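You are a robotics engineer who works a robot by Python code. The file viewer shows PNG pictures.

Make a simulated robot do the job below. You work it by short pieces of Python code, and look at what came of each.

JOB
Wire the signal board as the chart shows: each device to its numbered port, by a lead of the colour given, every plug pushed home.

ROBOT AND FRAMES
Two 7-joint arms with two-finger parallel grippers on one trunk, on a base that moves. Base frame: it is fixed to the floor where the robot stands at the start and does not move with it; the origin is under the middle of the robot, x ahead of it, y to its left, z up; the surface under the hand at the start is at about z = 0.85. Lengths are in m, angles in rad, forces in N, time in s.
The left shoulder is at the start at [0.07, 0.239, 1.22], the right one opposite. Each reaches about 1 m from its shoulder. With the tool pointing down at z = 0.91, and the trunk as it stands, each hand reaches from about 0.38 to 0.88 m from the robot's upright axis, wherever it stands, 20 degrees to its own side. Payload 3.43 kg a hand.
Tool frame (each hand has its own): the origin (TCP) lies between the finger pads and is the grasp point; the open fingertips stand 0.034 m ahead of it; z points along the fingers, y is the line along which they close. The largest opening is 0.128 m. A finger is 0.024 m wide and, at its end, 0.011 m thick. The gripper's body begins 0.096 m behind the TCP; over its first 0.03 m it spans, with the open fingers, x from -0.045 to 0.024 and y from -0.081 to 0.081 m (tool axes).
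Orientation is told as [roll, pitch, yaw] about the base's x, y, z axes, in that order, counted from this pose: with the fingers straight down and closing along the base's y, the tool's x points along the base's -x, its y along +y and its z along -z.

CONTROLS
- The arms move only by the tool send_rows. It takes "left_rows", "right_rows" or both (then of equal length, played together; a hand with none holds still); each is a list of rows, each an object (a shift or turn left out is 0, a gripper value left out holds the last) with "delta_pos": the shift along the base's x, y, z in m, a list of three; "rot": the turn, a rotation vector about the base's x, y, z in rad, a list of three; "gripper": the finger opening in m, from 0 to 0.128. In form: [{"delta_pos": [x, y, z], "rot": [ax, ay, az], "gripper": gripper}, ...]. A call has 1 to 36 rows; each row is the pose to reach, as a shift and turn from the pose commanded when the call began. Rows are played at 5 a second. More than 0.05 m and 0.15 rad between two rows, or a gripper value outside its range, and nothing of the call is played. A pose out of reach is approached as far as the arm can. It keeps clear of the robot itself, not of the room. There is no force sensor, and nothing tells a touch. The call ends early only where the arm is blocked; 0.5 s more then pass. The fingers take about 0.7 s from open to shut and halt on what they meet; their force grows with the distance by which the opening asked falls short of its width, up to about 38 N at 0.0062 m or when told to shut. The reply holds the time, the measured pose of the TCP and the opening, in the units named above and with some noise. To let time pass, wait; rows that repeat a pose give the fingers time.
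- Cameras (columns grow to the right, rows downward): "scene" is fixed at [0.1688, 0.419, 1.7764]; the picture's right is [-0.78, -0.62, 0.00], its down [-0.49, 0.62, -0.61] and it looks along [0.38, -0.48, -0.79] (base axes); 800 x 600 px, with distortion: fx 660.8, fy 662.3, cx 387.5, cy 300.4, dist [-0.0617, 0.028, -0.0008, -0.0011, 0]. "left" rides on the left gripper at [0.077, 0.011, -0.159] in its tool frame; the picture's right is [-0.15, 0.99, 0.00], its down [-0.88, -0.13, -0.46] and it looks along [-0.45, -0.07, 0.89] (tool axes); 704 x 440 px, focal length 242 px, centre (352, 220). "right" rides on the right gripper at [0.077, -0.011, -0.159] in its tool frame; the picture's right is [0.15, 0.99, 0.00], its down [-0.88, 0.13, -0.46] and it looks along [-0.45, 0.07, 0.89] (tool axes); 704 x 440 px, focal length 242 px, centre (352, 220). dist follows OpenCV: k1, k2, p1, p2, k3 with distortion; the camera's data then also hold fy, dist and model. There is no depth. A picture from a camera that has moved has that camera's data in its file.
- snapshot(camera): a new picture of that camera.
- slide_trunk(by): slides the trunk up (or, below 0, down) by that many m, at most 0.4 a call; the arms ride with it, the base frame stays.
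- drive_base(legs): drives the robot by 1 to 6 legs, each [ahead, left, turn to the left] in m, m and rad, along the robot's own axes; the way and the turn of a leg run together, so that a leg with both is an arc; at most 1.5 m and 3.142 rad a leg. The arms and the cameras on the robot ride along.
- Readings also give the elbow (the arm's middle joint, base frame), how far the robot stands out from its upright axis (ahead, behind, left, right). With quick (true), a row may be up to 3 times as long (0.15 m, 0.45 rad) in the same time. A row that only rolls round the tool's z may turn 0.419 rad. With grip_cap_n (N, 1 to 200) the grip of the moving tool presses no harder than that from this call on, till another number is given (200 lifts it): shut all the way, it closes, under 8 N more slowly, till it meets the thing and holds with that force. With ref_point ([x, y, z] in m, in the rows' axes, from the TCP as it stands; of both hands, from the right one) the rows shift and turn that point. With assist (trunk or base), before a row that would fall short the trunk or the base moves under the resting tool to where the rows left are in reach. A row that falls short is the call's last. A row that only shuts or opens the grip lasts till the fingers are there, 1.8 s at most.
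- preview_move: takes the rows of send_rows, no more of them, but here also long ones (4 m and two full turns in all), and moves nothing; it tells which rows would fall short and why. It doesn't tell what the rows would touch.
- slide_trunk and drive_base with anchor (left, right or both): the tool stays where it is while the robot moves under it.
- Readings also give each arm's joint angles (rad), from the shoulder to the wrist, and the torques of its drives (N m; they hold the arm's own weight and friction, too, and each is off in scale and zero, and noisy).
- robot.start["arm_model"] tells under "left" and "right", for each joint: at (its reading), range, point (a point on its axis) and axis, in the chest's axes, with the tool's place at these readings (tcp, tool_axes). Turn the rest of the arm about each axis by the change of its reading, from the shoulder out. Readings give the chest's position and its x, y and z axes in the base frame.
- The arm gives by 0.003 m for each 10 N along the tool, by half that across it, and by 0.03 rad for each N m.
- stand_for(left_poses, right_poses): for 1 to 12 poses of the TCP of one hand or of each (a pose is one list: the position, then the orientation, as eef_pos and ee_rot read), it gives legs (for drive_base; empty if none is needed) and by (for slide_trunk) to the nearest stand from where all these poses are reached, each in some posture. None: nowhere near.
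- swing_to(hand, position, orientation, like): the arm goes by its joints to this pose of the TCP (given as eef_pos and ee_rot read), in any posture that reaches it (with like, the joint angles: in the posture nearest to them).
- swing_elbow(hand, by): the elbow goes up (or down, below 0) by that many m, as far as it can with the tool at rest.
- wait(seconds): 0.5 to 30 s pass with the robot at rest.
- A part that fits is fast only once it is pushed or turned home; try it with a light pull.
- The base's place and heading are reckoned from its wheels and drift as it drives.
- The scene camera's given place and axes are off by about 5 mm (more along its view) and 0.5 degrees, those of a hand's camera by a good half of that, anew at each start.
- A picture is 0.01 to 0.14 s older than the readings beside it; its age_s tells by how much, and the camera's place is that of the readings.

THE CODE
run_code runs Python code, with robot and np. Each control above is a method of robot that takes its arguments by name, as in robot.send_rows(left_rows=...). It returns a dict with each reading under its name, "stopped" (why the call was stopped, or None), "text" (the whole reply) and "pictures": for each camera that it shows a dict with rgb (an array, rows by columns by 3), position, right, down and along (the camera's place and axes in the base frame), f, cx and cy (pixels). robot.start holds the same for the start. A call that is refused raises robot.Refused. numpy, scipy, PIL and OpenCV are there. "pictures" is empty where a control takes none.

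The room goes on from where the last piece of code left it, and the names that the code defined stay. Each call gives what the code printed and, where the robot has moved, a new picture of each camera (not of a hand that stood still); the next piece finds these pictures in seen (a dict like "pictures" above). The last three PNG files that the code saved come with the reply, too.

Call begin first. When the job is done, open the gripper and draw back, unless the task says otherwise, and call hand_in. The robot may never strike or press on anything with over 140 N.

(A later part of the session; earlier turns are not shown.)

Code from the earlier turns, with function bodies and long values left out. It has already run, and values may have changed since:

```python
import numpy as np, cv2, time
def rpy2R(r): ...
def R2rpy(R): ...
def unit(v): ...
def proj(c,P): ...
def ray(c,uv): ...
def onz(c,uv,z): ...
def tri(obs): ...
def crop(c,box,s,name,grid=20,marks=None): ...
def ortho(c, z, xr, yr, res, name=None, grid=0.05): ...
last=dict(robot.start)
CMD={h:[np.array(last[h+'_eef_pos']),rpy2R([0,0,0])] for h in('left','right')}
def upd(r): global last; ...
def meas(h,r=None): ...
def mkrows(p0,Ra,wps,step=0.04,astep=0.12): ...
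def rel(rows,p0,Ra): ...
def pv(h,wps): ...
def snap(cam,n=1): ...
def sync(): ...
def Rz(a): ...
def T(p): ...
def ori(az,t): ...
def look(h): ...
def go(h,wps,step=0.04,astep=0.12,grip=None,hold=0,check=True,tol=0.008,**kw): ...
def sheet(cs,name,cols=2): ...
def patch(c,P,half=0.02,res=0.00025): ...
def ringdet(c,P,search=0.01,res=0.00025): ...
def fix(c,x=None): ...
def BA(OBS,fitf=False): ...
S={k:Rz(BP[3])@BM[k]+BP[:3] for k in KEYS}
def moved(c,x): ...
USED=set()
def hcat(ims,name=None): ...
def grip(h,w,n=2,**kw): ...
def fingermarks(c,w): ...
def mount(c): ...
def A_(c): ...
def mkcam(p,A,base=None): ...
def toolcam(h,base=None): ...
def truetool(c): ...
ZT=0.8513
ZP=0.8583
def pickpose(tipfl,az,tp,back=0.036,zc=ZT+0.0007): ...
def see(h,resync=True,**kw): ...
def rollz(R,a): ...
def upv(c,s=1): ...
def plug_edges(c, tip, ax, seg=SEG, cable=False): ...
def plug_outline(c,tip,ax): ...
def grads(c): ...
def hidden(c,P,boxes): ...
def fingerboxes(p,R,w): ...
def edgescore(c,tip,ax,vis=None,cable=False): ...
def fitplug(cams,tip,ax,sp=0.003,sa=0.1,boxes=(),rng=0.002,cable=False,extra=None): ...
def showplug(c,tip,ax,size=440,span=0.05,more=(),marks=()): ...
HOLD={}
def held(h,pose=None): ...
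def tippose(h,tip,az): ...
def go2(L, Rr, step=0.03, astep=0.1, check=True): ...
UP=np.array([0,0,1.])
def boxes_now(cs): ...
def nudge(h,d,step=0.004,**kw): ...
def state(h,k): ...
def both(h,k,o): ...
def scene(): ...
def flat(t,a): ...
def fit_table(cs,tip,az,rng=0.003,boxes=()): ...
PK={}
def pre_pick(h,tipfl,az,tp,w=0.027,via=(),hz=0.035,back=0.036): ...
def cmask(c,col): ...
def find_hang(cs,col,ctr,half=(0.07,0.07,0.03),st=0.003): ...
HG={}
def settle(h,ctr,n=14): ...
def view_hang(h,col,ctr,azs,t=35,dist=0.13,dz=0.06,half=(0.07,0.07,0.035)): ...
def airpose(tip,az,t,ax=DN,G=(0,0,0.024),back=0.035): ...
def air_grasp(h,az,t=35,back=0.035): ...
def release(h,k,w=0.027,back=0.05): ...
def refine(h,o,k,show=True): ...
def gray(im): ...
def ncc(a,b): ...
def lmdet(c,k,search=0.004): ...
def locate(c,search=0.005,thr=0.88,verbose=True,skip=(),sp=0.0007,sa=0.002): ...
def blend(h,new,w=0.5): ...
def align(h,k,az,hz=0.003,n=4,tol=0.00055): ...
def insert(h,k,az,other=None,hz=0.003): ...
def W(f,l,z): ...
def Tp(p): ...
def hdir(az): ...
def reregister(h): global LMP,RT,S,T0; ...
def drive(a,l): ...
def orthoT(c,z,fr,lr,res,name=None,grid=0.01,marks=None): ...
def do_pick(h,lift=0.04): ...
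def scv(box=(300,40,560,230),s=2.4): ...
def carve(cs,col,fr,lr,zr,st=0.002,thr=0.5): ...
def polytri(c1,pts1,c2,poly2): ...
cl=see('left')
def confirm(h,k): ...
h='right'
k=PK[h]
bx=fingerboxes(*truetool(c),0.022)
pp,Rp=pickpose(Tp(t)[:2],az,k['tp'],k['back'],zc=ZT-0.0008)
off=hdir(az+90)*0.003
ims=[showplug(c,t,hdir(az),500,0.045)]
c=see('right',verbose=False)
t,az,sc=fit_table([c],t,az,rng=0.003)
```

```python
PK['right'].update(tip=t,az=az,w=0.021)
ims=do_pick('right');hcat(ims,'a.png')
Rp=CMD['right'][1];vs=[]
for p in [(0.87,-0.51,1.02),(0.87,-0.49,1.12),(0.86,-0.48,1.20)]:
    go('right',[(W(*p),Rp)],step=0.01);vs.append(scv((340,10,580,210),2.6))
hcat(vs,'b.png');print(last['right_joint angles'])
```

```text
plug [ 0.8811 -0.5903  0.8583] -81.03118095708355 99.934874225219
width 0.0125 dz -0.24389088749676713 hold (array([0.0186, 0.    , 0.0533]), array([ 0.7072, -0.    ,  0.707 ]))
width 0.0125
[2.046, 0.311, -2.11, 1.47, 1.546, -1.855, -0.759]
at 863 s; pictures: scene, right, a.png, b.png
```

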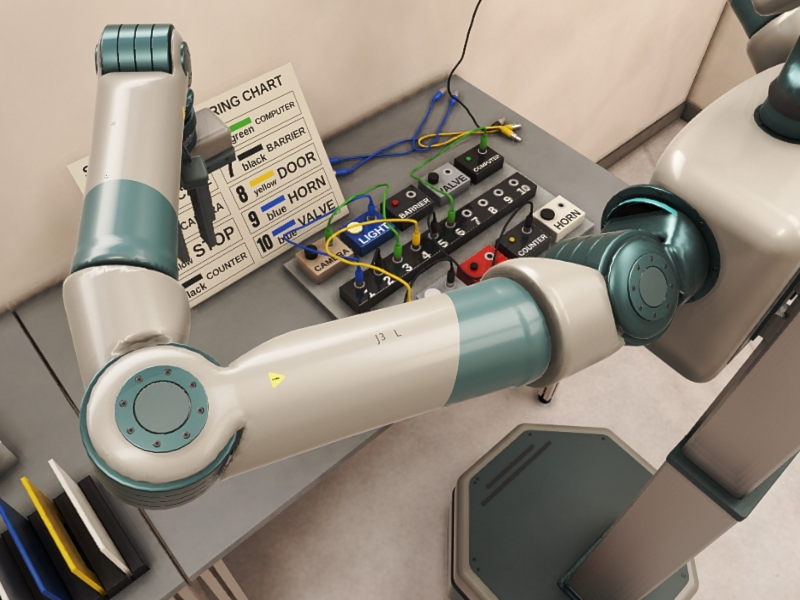

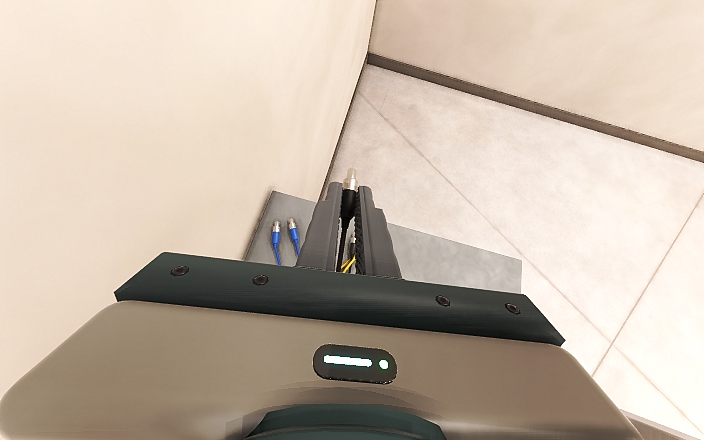

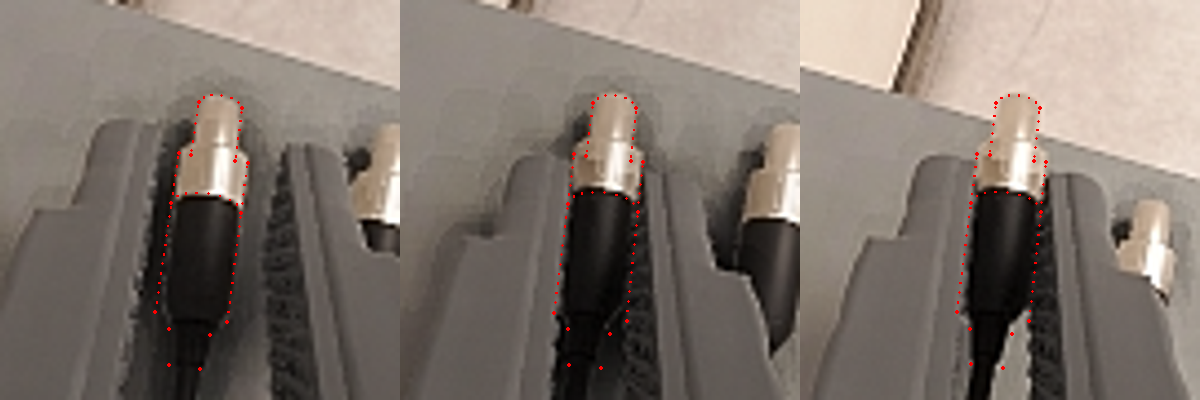

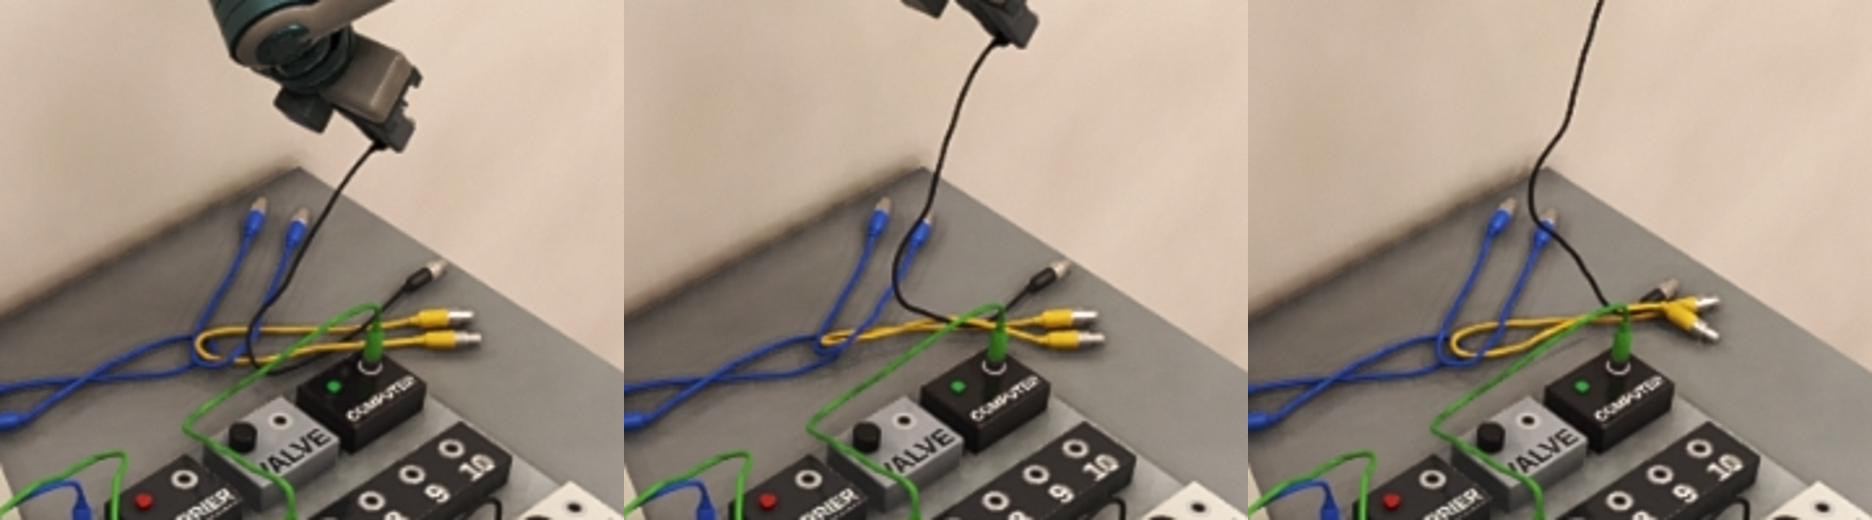

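```python
vs=[]
for p in [(0.865,-0.47,1.24),(0.865,-0.47,1.275),(0.865,-0.47,1.32)]:
    go('right',[(W(*p),Rp)],step=0.005);vs.append(scv((380,30,560,190),3.4))
hcat(vs,'b.png');print(last['right_joint angles'])
```

```text
[2.21, 0.239, -2.128, 1.297, 1.649, -1.92, -0.96]
at 873 s; pictures: scene, right, b.png
```

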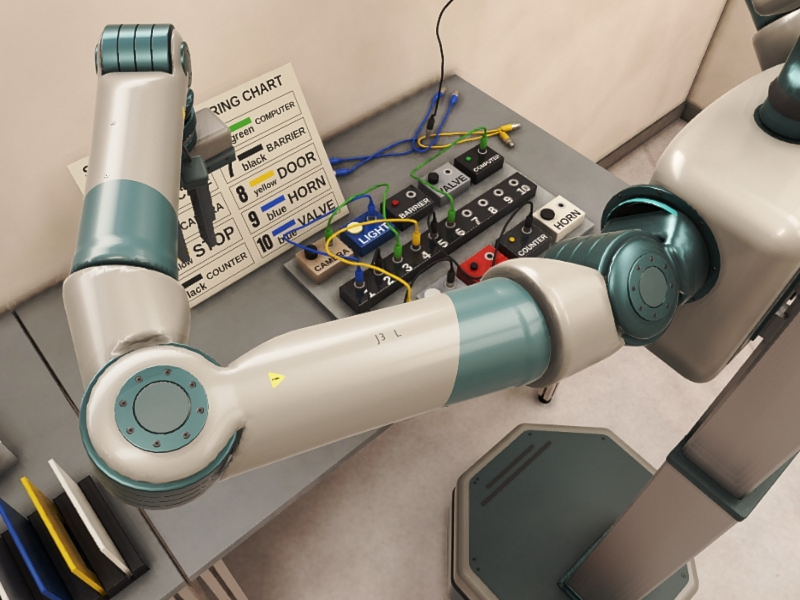

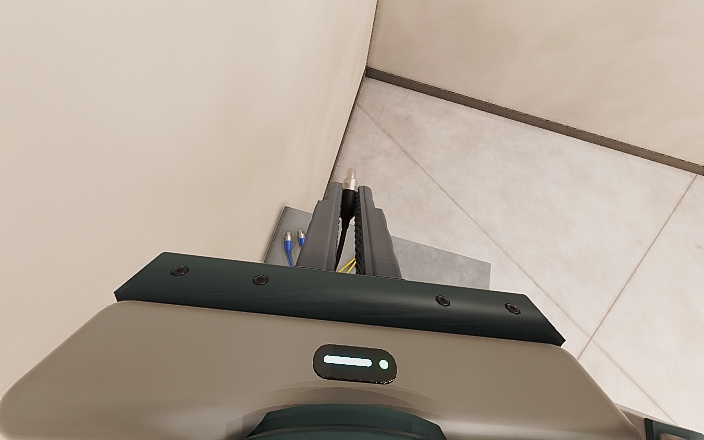

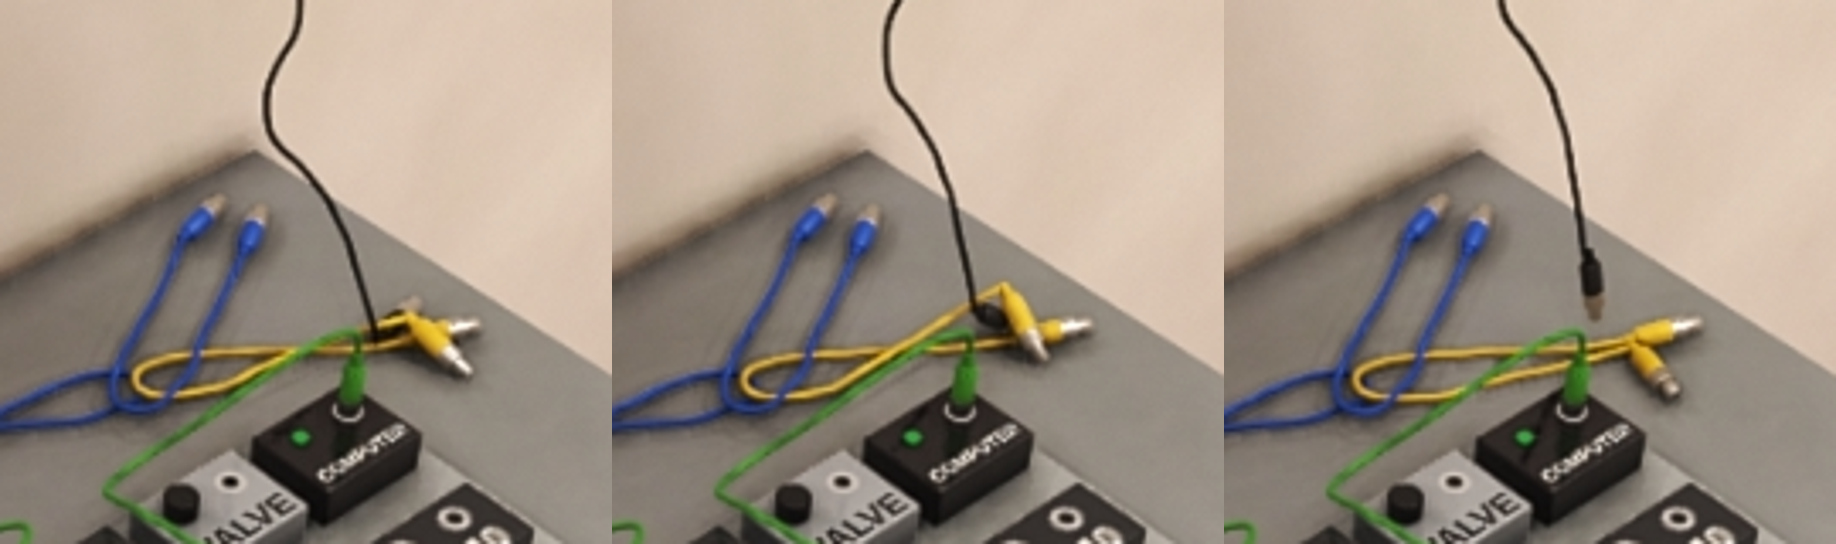

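```python
upd(robot.wait(seconds=2))
wp=[(W(0.84,-0.51,1.33),ori(95,-15)),(W(0.83,-0.53,1.35),ori(88,15)),(W(0.81,-0.53,1.42),ori(80,45)),(W(0.81,-0.52,1.46),ori(75,45))]
print(pv('right',wp))
go('right',wp,step=0.012,astep=0.06)
print(last['right_joint angles'],Tp(last['right_elbow']))
drive(-0.17,0.04)
go('left',[(W(0.56,0.1,1.22),ori(0,10)),(W(0.58,-0.22,1.18),ori(0,20))])
reregister('left')
go('right',[(W(0.63,-0.40,1.45),ori(75,45))],step=0.008)
ims=view_hang('left','black',W(0.65,-0.34,1.06),(-45,-5),half=(0.08,0.08,0.04))
hcat(ims,'a.png')
```

```text
every row is in reach
[2.21, 0.86, -1.642, 1.216, 2.416, -1.539, -0.738] [ 0.4851 -0.7686  1.4512]
base [-0.0345, -0.1842, -0.181] [-0.0031 -0.1864 -0.    ] chest z 1.2732
reregister 9 marks [-1.   2.3  0.2 -0.7 -0.6 -0.   0.   0.   0.6] res 0.02
settled after 3 2.5
settled after 2 5.6
hang [ 0.6436 -0.3282  1.0648] [-0.0197  0.0041 -0.9998] score 0.96 213.7 rings [19, 16]
at 915 s; pictures: scene, right, left, a.png
```

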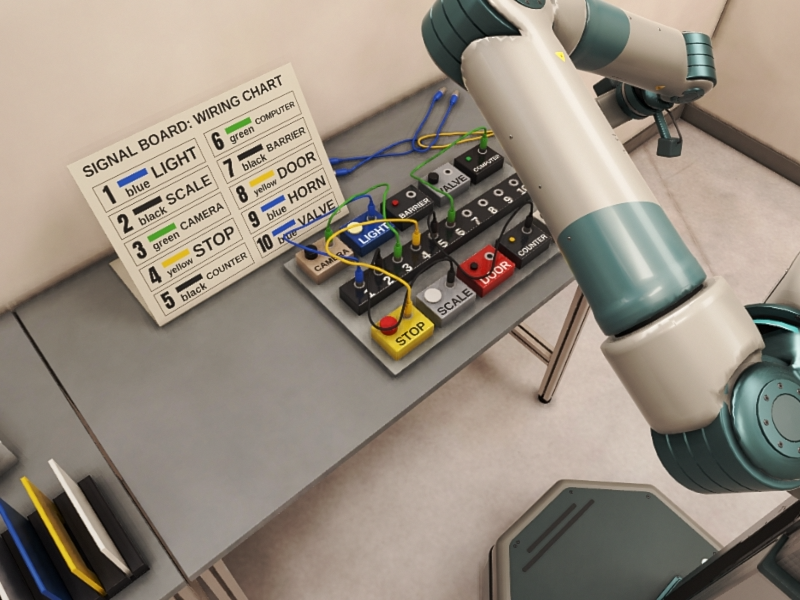

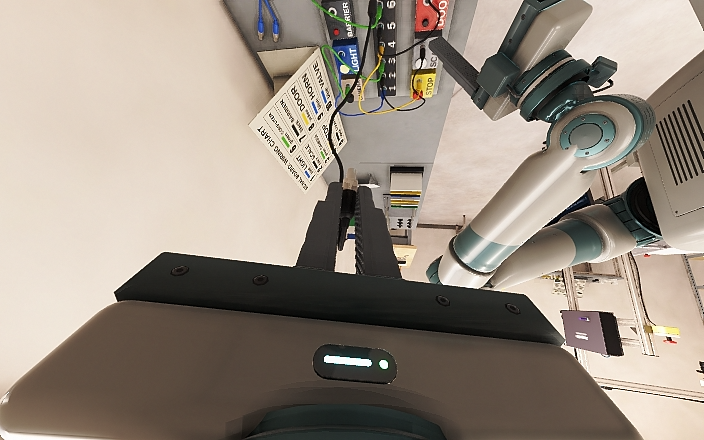

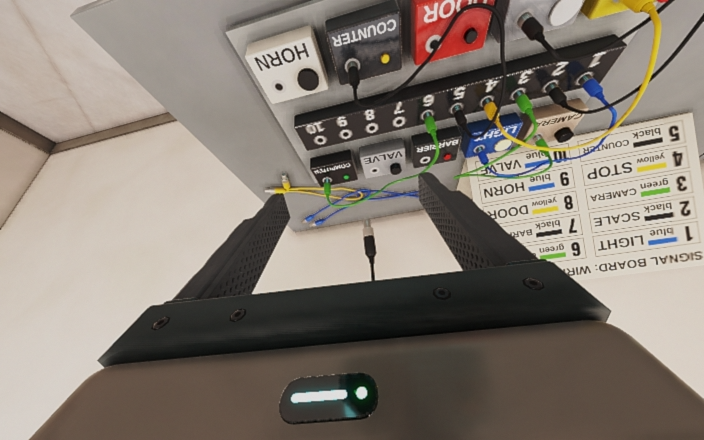

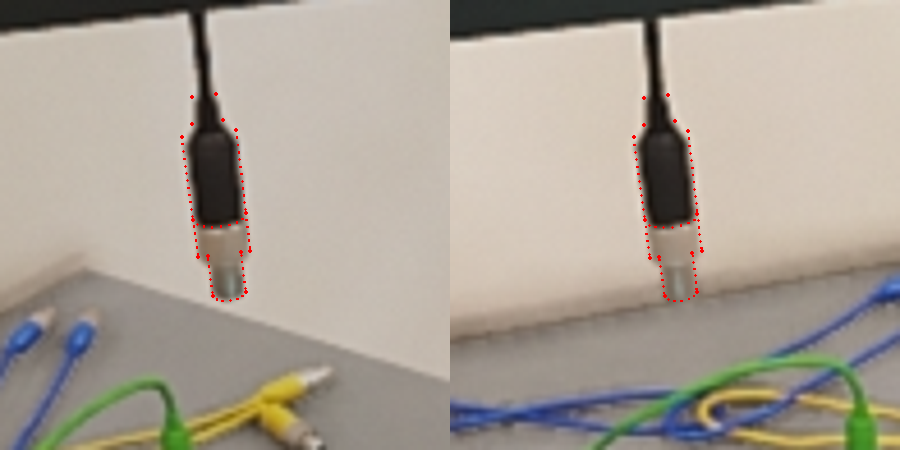

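```python
g=carve(HG['cs']+[cl] if False else HG['cs'],'green',(0.66,0.84),(-0.42,-0.17),(0.895,1.0),st=0.002,thr=0.6)
for f in np.arange(0.68,0.83,0.02):
    m=(np.abs(g[:,0]-f)<0.003)&(g[:,1]>-0.27)
    if m.any(): print(round(f,2),np.median(g[m],0),m.sum())
for l in np.arange(-0.26,-0.41,-0.025):
    m=(np.abs(g[:,1]-l)<0.003)&(g[:,0]>0.72)
    if m.any(): print(round(l,3),np.median(g[m],0),m.sum())
ims=air_grasp('left',-5,30,back=0.038)
go('right',[(W(0.63,-0.43,1.36),ori(75,45))],step=0.02)
go2(tippose('left',W(0.68,-0.14,1.10),-10),tippose('right',W(0.65,-0.37,1.18),85),step=0.02)
go2(tippose('left',W(0.72,-0.12,1.10),-15),tippose('right',S['7']+UP*0.09+hdir(-90)*0.02,88),step=0.02)
go('right',[tippose('right',S['7']+UP*0.02,88)],step=0.012)
new,im2=refine('right','left','7');hcat(ims+im2,'a.png');print(HOLD['right'])
```

```text
0.68 [ 0.68  -0.214  0.956] 80
0.7 [ 0.7   -0.214  0.949] 76
0.72 [ 0.72  -0.218  0.941] 64
0.74 [ 0.74  -0.222  0.935] 44
0.76 [ 0.76  -0.226  0.925] 9
0.78 [ 0.78  -0.244  0.915] 97
0.8 [ 0.8   -0.256  0.901] 162
-0.26 [ 0.796 -0.26   0.903] 142
-0.285 [ 0.8   -0.286  0.907] 157
-0.31 [ 0.78  -0.31   0.933] 189
-0.335 [ 0.77  -0.336  0.951] 180
-0.36 [ 0.756 -0.36   0.953] 415
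-0.385 [ 0.764 -0.386  0.961] 280
plug [ 0.6437 -0.3283  1.0647] [-0.0329  0.0034 -0.9995] single-view shift [ 0.8391  0.0238 -0.4226] in tool [ 0.0183 -0.0005  0.0581] [0.5147 0.     0.8574]
width 0.0122
refine [ 0.2637  2.0493 -1.1727] [ 0.0064  0.0454 -0.9989] rings 15 8 hold (array([ 0.018 , -0.0002,  0.0556]), array([ 0.6774, -0.    ,  0.7356]))
(array([0.0186, 0.    , 0.0533]), array([ 0.7072, -0.    ,  0.707 ]))
at 931 s; pictures: scene, right, left, a.png
```

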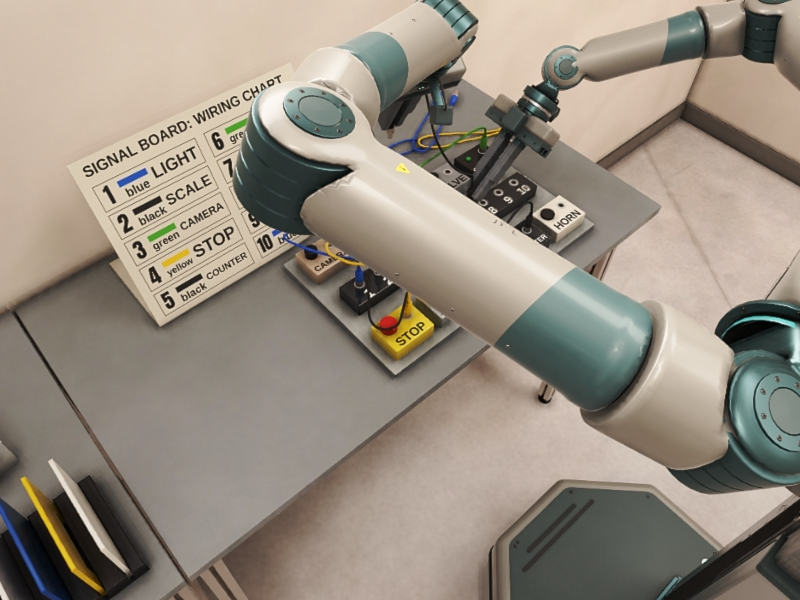

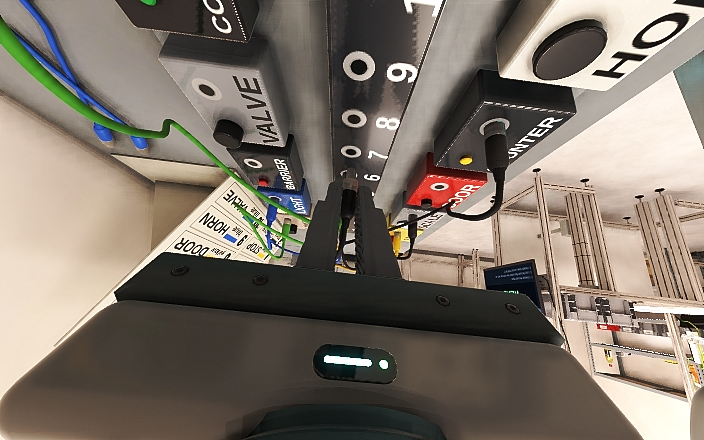

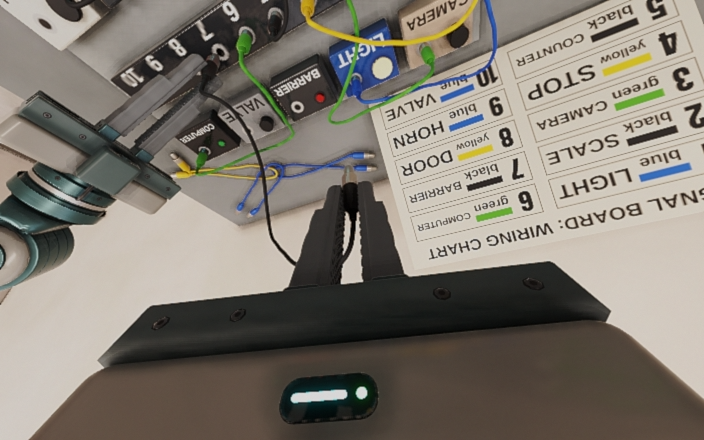

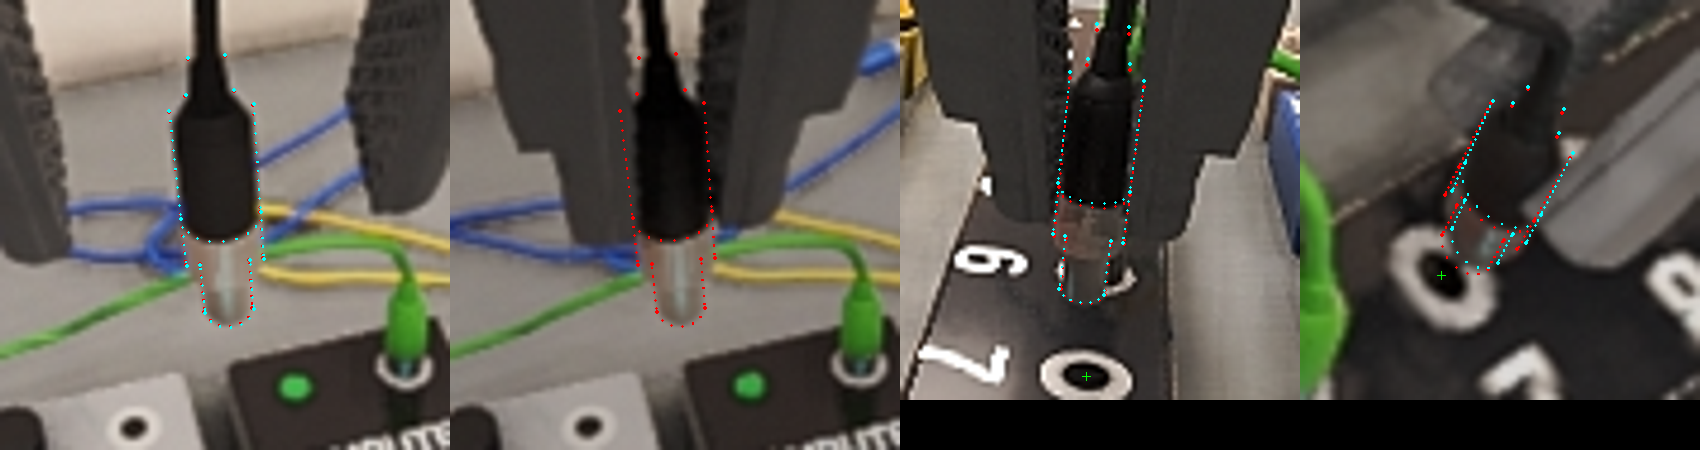

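```python
go('left',[tippose('left',W(0.60,-0.15,1.07),-10)],step=0.02)
new,im2=refine('right','left','7');hcat([i.resize((600,600)) for i in im2],'a.png');print(HOLD['right'])
```

```text
refine [ 0.5867  0.8068 -0.7255] [ 0.0249  0.0277 -0.9993] rings 16 16 hold (array([ 0.0186, -0.0006,  0.0544]), array([ 0.6896, -0.    ,  0.7242]))
(array([0.0186, 0.    , 0.0533]), array([ 0.7072, -0.    ,  0.707 ]))
at 934 s; pictures: scene, left, a.png
```

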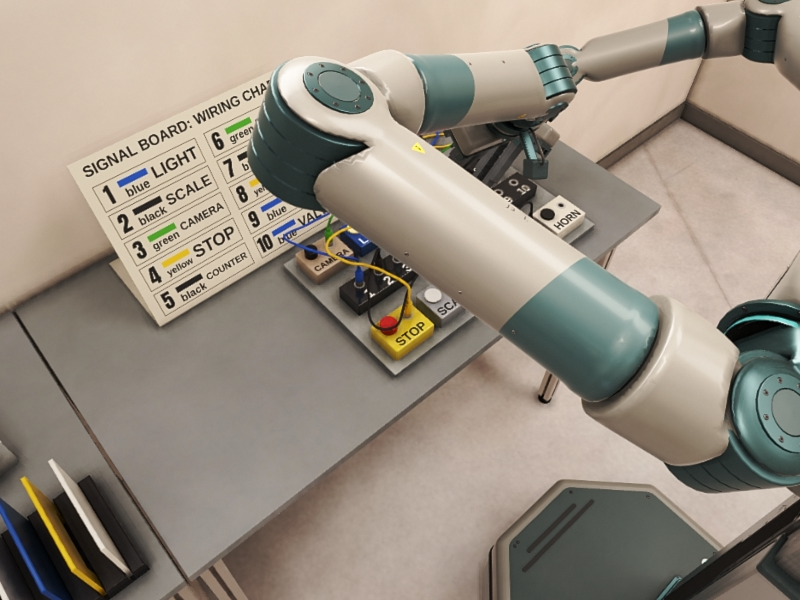

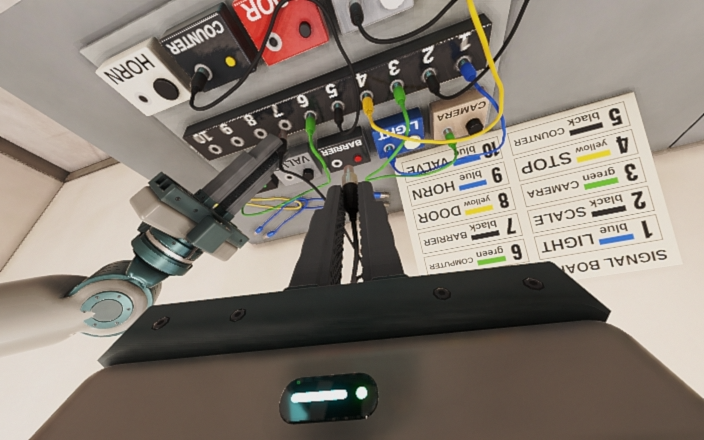

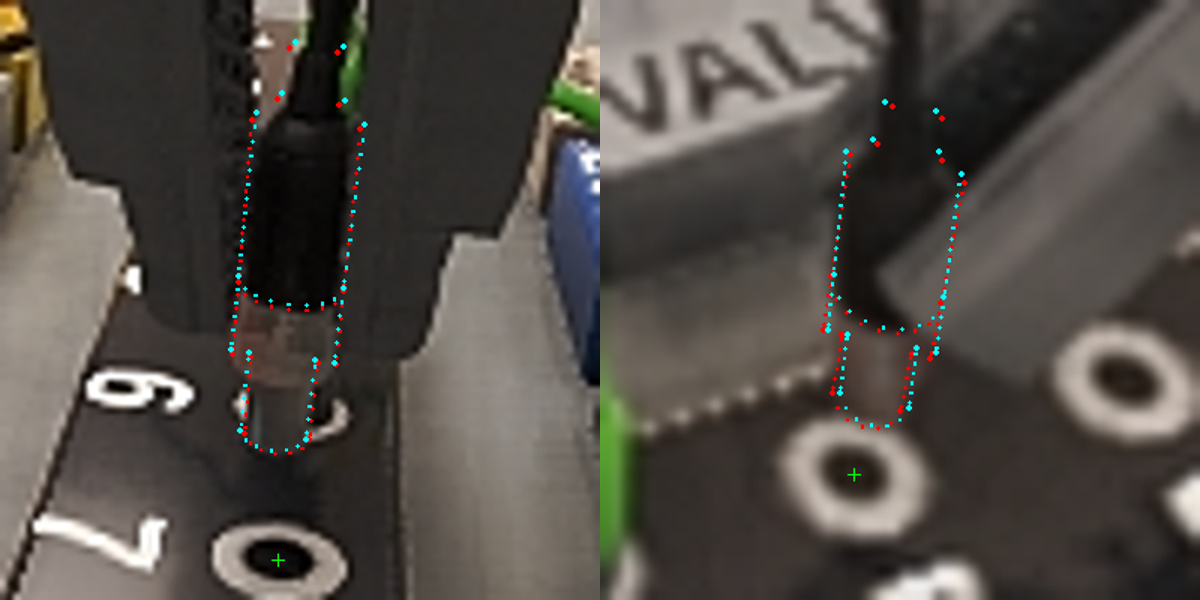

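```python
import inspect
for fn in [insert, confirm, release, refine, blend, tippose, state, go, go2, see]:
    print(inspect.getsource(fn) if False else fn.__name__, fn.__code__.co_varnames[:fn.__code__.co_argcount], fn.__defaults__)
print(HOLD, new)
print(held('right'), S['7'])
print(USED)
c=scene()
```

```text
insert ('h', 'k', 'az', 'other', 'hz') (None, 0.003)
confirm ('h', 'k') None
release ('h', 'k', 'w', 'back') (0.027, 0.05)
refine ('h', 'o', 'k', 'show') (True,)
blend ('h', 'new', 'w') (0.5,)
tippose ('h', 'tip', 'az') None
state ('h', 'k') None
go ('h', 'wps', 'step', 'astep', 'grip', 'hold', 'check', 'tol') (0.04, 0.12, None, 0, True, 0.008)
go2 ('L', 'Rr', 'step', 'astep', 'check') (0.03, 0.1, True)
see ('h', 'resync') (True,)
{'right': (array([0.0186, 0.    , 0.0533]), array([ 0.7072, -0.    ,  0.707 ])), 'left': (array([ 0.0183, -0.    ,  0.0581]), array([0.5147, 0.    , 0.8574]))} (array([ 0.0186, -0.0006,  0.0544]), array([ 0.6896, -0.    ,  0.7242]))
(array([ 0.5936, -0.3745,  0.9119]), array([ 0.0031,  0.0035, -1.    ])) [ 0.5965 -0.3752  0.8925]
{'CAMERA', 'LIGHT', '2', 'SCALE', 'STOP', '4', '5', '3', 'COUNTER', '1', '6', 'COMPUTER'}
at 934 s; pictures: none, as the robot has not moved
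```

```python
blend('right',(new[0]*np.array([1,0,1]),new[1]),0.7)
ims=insert('right','7',88)
hcat(ims,'ins7.png')
print(state('right','7'))
```

```text
align 12 [-0.03 -0.01  0.29]
10 rings; tip [-0.04 -0.08 -3.23] cmd [-0.03 -0.01 -5.5 ] read [ 1.3 -0.4 -4.4] w 0.0125
10 rings; tip [ -0.11  -0.17 -11.17] cmd [ -0.03  -0.01 -16.  ] read [ -0.1  -1.4 -11.8] w 0.0125
10 rings; tip [ -0.03  -0.14 -11.22] cmd [ -0.03  -0.01 -17.8 ] read [ -0.   -1.2 -11.8] w 0.0125
torque [21.17, -0.38, 6.39, -1.82, -0.98, 0.86, -0.26]
10 rings; tip [ -0.03  -0.14 -11.22] cmd [ -0.03  -0.01 -17.8 ] read [ -0.   -1.2 -11.8] w 0.0125
({'position': array([ 0.564 , -0.5681,  0.9957]), 'right': array([-0.9896,  0.1072, -0.0964]), 'down': array([-0.0559,  0.3314,  0.9418]), 'along': array([ 0.1329,  0.9374, -0.322 ]), 'f': np.float64(242.0001928595335), 'cx': 352.0, 'cy': 220.0, 'age_s': 0.038, 'rgb': array([[[ 79,  76,  73],
        [ 75,  71,  69],
        [ 82,  77,  75],
        ...,
        [ 26,  23,  21],
        [ 25,  23,  20],
        [ 25,  22,  20]],

       [[ 64,  62,  58],
        [ 70,  66,  63],
        [ 73,  69,  67],
        ...,
        [ 24,  22,  20],
        [ 25,  23,  21],
        [ 25,  23,  21]],

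       [[ 67,  64,  60],
        [ 71,  68,  64],
        [ 72,  68,  65],
        ...,
        [ 25,  23,  21],
        [ 24,  22,  20],
        [ 25,  22,  20]],

       ...,

       [[244, 228, 213],
        [248, 232, 216],
        [231, 213, 197],
        ...,
        [146, 128, 108],
        [146, 127, 108],
        [146, 126, 107]],

       [[240, 226, 211],
        [243, 228, 213],
        [247, 232, 216],
        ...,
        [146, 128, 109],
        [146, 128, 109],
        [147, 128, 109]],

       [[241, 226, 211],
        [241, 227, 213],
        [244, 229, 215],
        ...,
        [147, 130, 110],
        [146, 128, 109],
        [146, 127, 108]]], shape=(440, 704, 3), dtype=uint8), 'cam': 'right', 'all': [array([ 0.5684, -0.5658,  0.9915,  0.1294,  0.9379, -0.322 ])], 'tool': (array([ 0.5915, -0.4005,  0.9323]), array([[-0.1538, -0.978 ,  0.1406],
       [-0.6984,  0.2083,  0.6848],
       [-0.699 ,  0.0072, -0.7151]])), 'raw': {'position': array([ 0.5684, -0.5658,  0.9915]), 'right': array([-0.99  ,  0.1034, -0.0965]), 'down': array([-0.0572,  0.3313,  0.9418]), 'along': array([ 0.1294,  0.9379, -0.322 ]), 'f': 242.0, 'cx': 352.0, 'cy': 220.0, 'age_s': 0.038, 'rgb': array([[[ 79,  76,  73],
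        [ 75,  71,  69],
        [ 82,  77,  75],
        ...,
        [ 26,  23,  21],
        [ 25,  23,  20],
        [ 25,  22,  20]],

       [[ 64,  62,  58],
        [ 70,  66,  63],
        [ 73,  69,  67],
        ...,
        [ 24,  22,  20],
        [ 25,  23,  21],
        [ 25,  23,  21]],

       [[ 67,  64,  60],
        [ 71,  68,  64],
        [ 72,  68,  65],
        ...,
        [ 25,  23,  21],
        [ 24,  22,  20],
        [ 25,  22,  20]],

       ...,

       [[244, 228, 213],
        [248, 232, 216],
        [231, 213, 197],
        ...,
        [146, 128, 108],
        [146, 127, 108],
        [146, 126, 107]],

       [[240, 226, 211],
        [243, 228, 213],
        [247, 232, 216],
        ...,
        [146, 128, 109],
        [146, 128, 109],
        [147, 128, 109]],

       [[241, 226, 211],
        [241, 227, 213],
        [244, 229, 215],
        ...,
        [147, 130, 110],
        [146, 128, 109],
        [146, 127, 108]]], shape=(440, 704, 3), dtype=uint8), 'cam': 'right', 'all': [array([ 0.5684, -0.5658,  0.9915,  0.1294,  0.9379, -0.322 ])], 'tool': (array([ 0.5915, -0.4005,  0.9323]), array([[-0.1538, -0.978 ,  0.1406],
       [-0.6984,  0.2083,  0.6848],
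       [-0.699 ,  0.0072, -0.7151]]))}, 'ob': [('8', array([354.2479, 152.9958]), array([ 0.5885, -0.4185,  0.8925]), 0.15), ('9', array([360.9962, 107.7002]), array([ 0.5805, -0.4618,  0.8925]), 0.15), ('BARRIER', array([247.6109, 189.0262]), array([ 0.7101, -0.3494,  0.8925]), 0.15), ('VALVE', array([198.3591, 124.3936]), array([ 0.6919, -0.4478,  0.8925]), 0.15), ('DOOR', array([440.3619, 212.1561]), array([ 0.5036, -0.3113,  0.8925]), 0.15), ('d7', array([378.5189, 184.3118]), array([ 0.5709, -0.3705,  0.8925]), 0.25), ('VALVE0', array([264.3966, 162.2227]), array([ 0.6657, -0.4023,  0.8925]), 0.25), ('VALVE1', array([257.2858, 147.9462]), array([ 0.6621, -0.4219,  0.8925]), 0.25), ('VALVE2', array([248.7742, 130.3862]), array([ 0.6585, -0.4416,  0.8925]), 0.25), ('HORN0', array([650.5851, 104.0049]), array([ 0.441 , -0.4624,  0.8925]), 0.25)], 'dx': array([ 0.0022, -0.0015, -0.0041, -0.0007,  0.0008,  0.0002])}, array([ 0.5964, -0.3754,  0.8812]), array([-0.0048,  0.007 , -1.    ]))
at 941 s; pictures: scene, right, ins7.png
```

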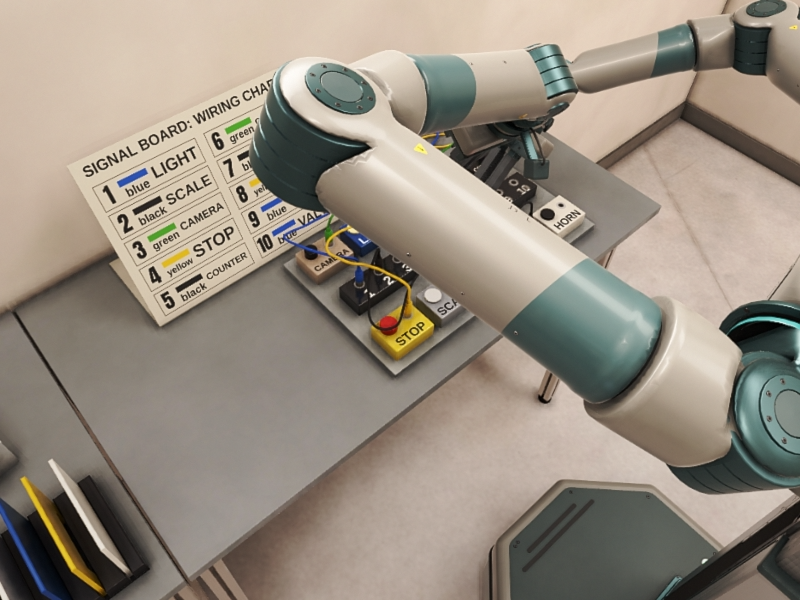

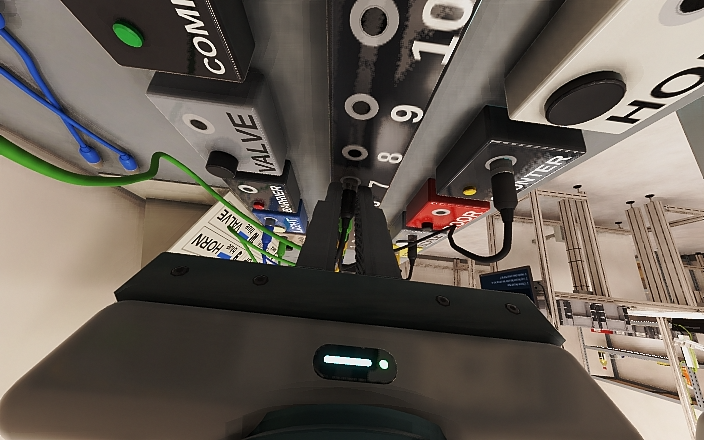

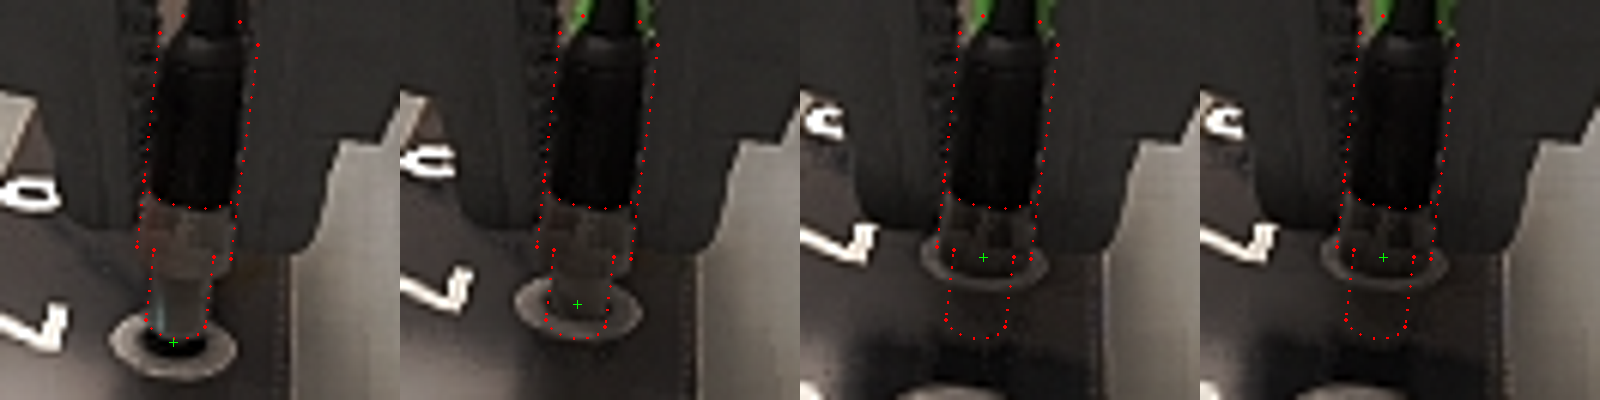

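```python
release('right','7')
print(Tp(CMD['right'][0]), Tp(CMD['left'][0]))
go('right',[(W(0.655,-0.36,1.02),ori(88,45)),(W(0.66,-0.42,1.06),ori(70,50))])
c=see('right'); cl=see('left')
hcat([upv(c),upv(cl)],'v.png') if False else None
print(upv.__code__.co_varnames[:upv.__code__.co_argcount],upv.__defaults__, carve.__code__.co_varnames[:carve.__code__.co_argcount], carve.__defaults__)
```

```text
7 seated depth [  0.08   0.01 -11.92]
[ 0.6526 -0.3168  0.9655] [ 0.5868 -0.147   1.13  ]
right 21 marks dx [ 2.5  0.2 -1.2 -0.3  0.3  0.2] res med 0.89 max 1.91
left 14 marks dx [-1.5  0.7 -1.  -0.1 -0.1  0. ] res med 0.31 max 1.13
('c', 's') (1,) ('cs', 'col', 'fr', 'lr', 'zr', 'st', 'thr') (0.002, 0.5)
at 947 s; pictures: scene, right
```

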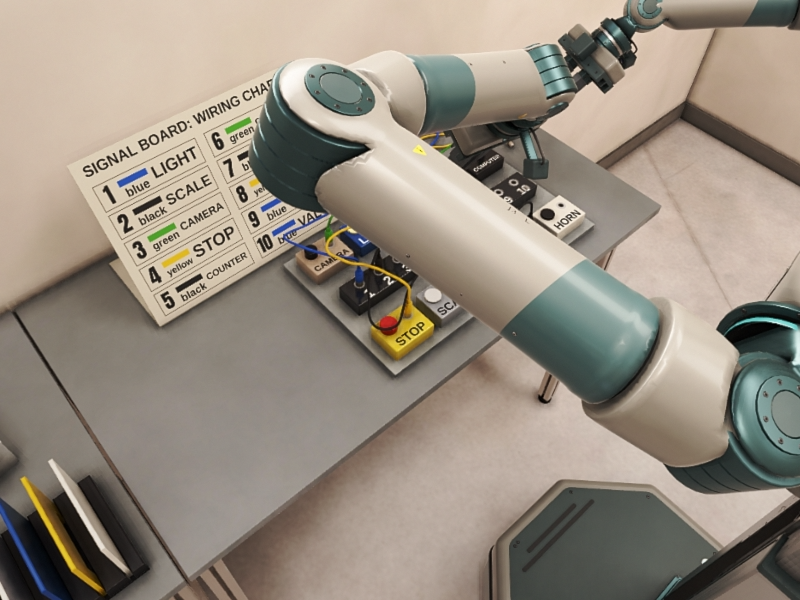

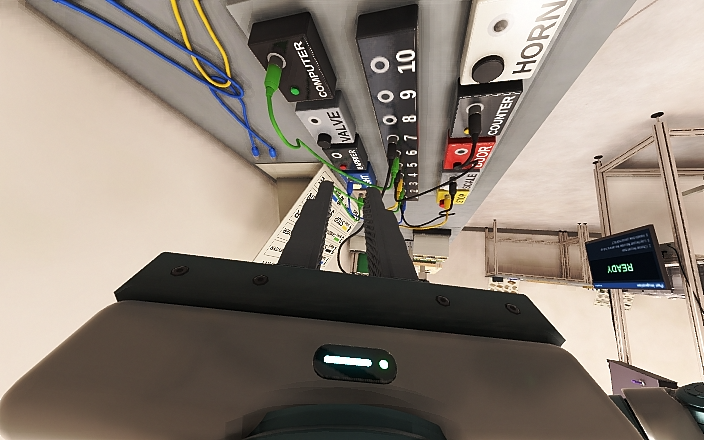

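```python
go('right',[(W(0.72,-0.42,1.07),ori(85,35))])
c=see('right'); cl=see('left')
hcat([upv(c,2)],'v.png')
hcat([upv(cl,2)],'v2.png')
```

```text
right 15 marks dx [ 2.  -0.4 -0.1 -0.3  0.1 -0.4] res med 0.96 max 1.95
left 15 marks dx [-1.5  0.8 -1.  -0.1 -0.1  0. ] res med 0.33 max 1.30
at 950 s; pictures: scene, right, v.png, v2.png
```

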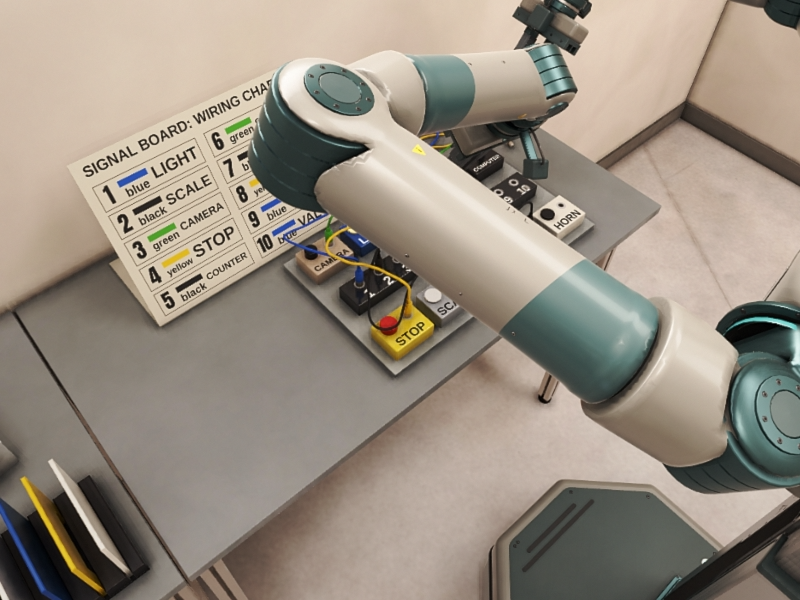

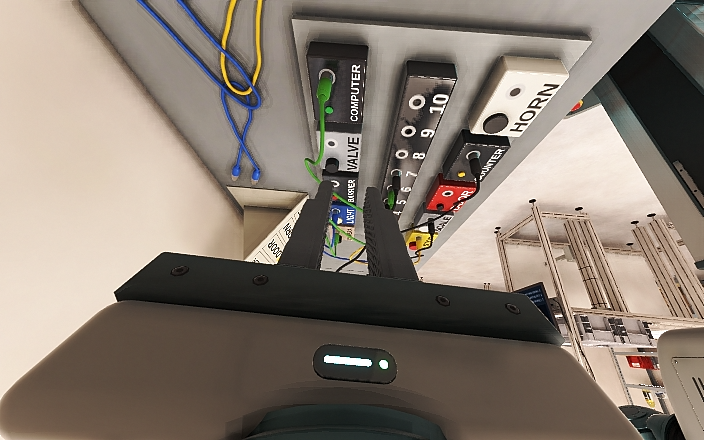

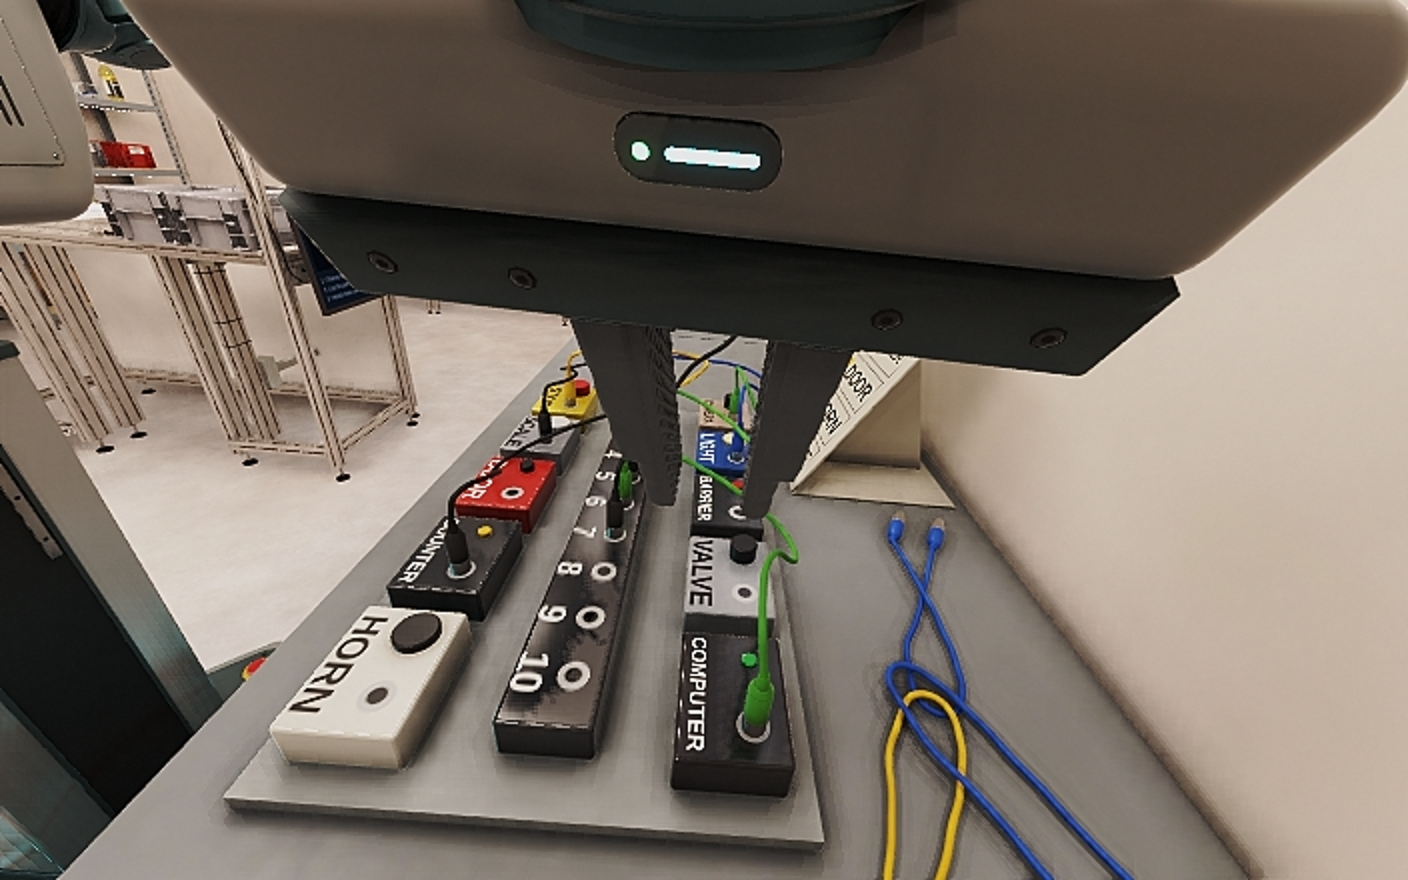

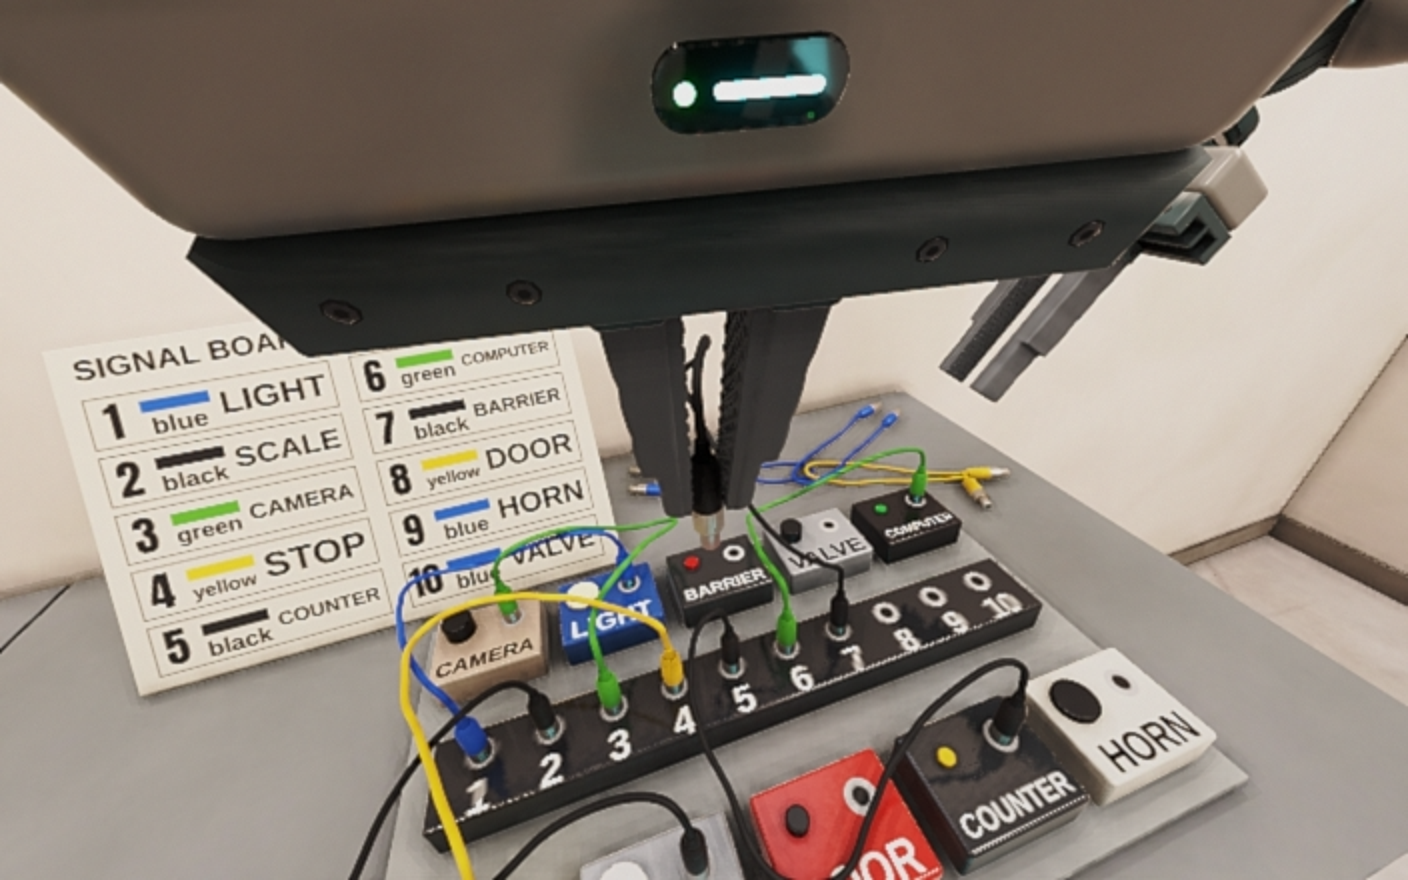

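```python
go('right',[(W(0.74,-0.45,1.05),ori(80,40))])
go('left',[tippose('left',W(0.68,-0.19,1.06),5),tippose('left',W(0.755,-0.20,1.00),10)],step=0.025)
c=see('right'); cl=see('left')
hcat([upv(c,2)],'v.png')
hcat([upv(cl,2)],'v2.png')
```

```text
right 17 marks dx [ 1.1 -0.2 -1.1 -0.5 -0.3 -0.2] res med 0.94 max 1.84
left 16 marks dx [-2.4 -0.9 -2.3  0.2 -0.9  0.6] res med 0.37 max 1.17
at 954 s; pictures: scene, right, left, v.png, v2.png
```

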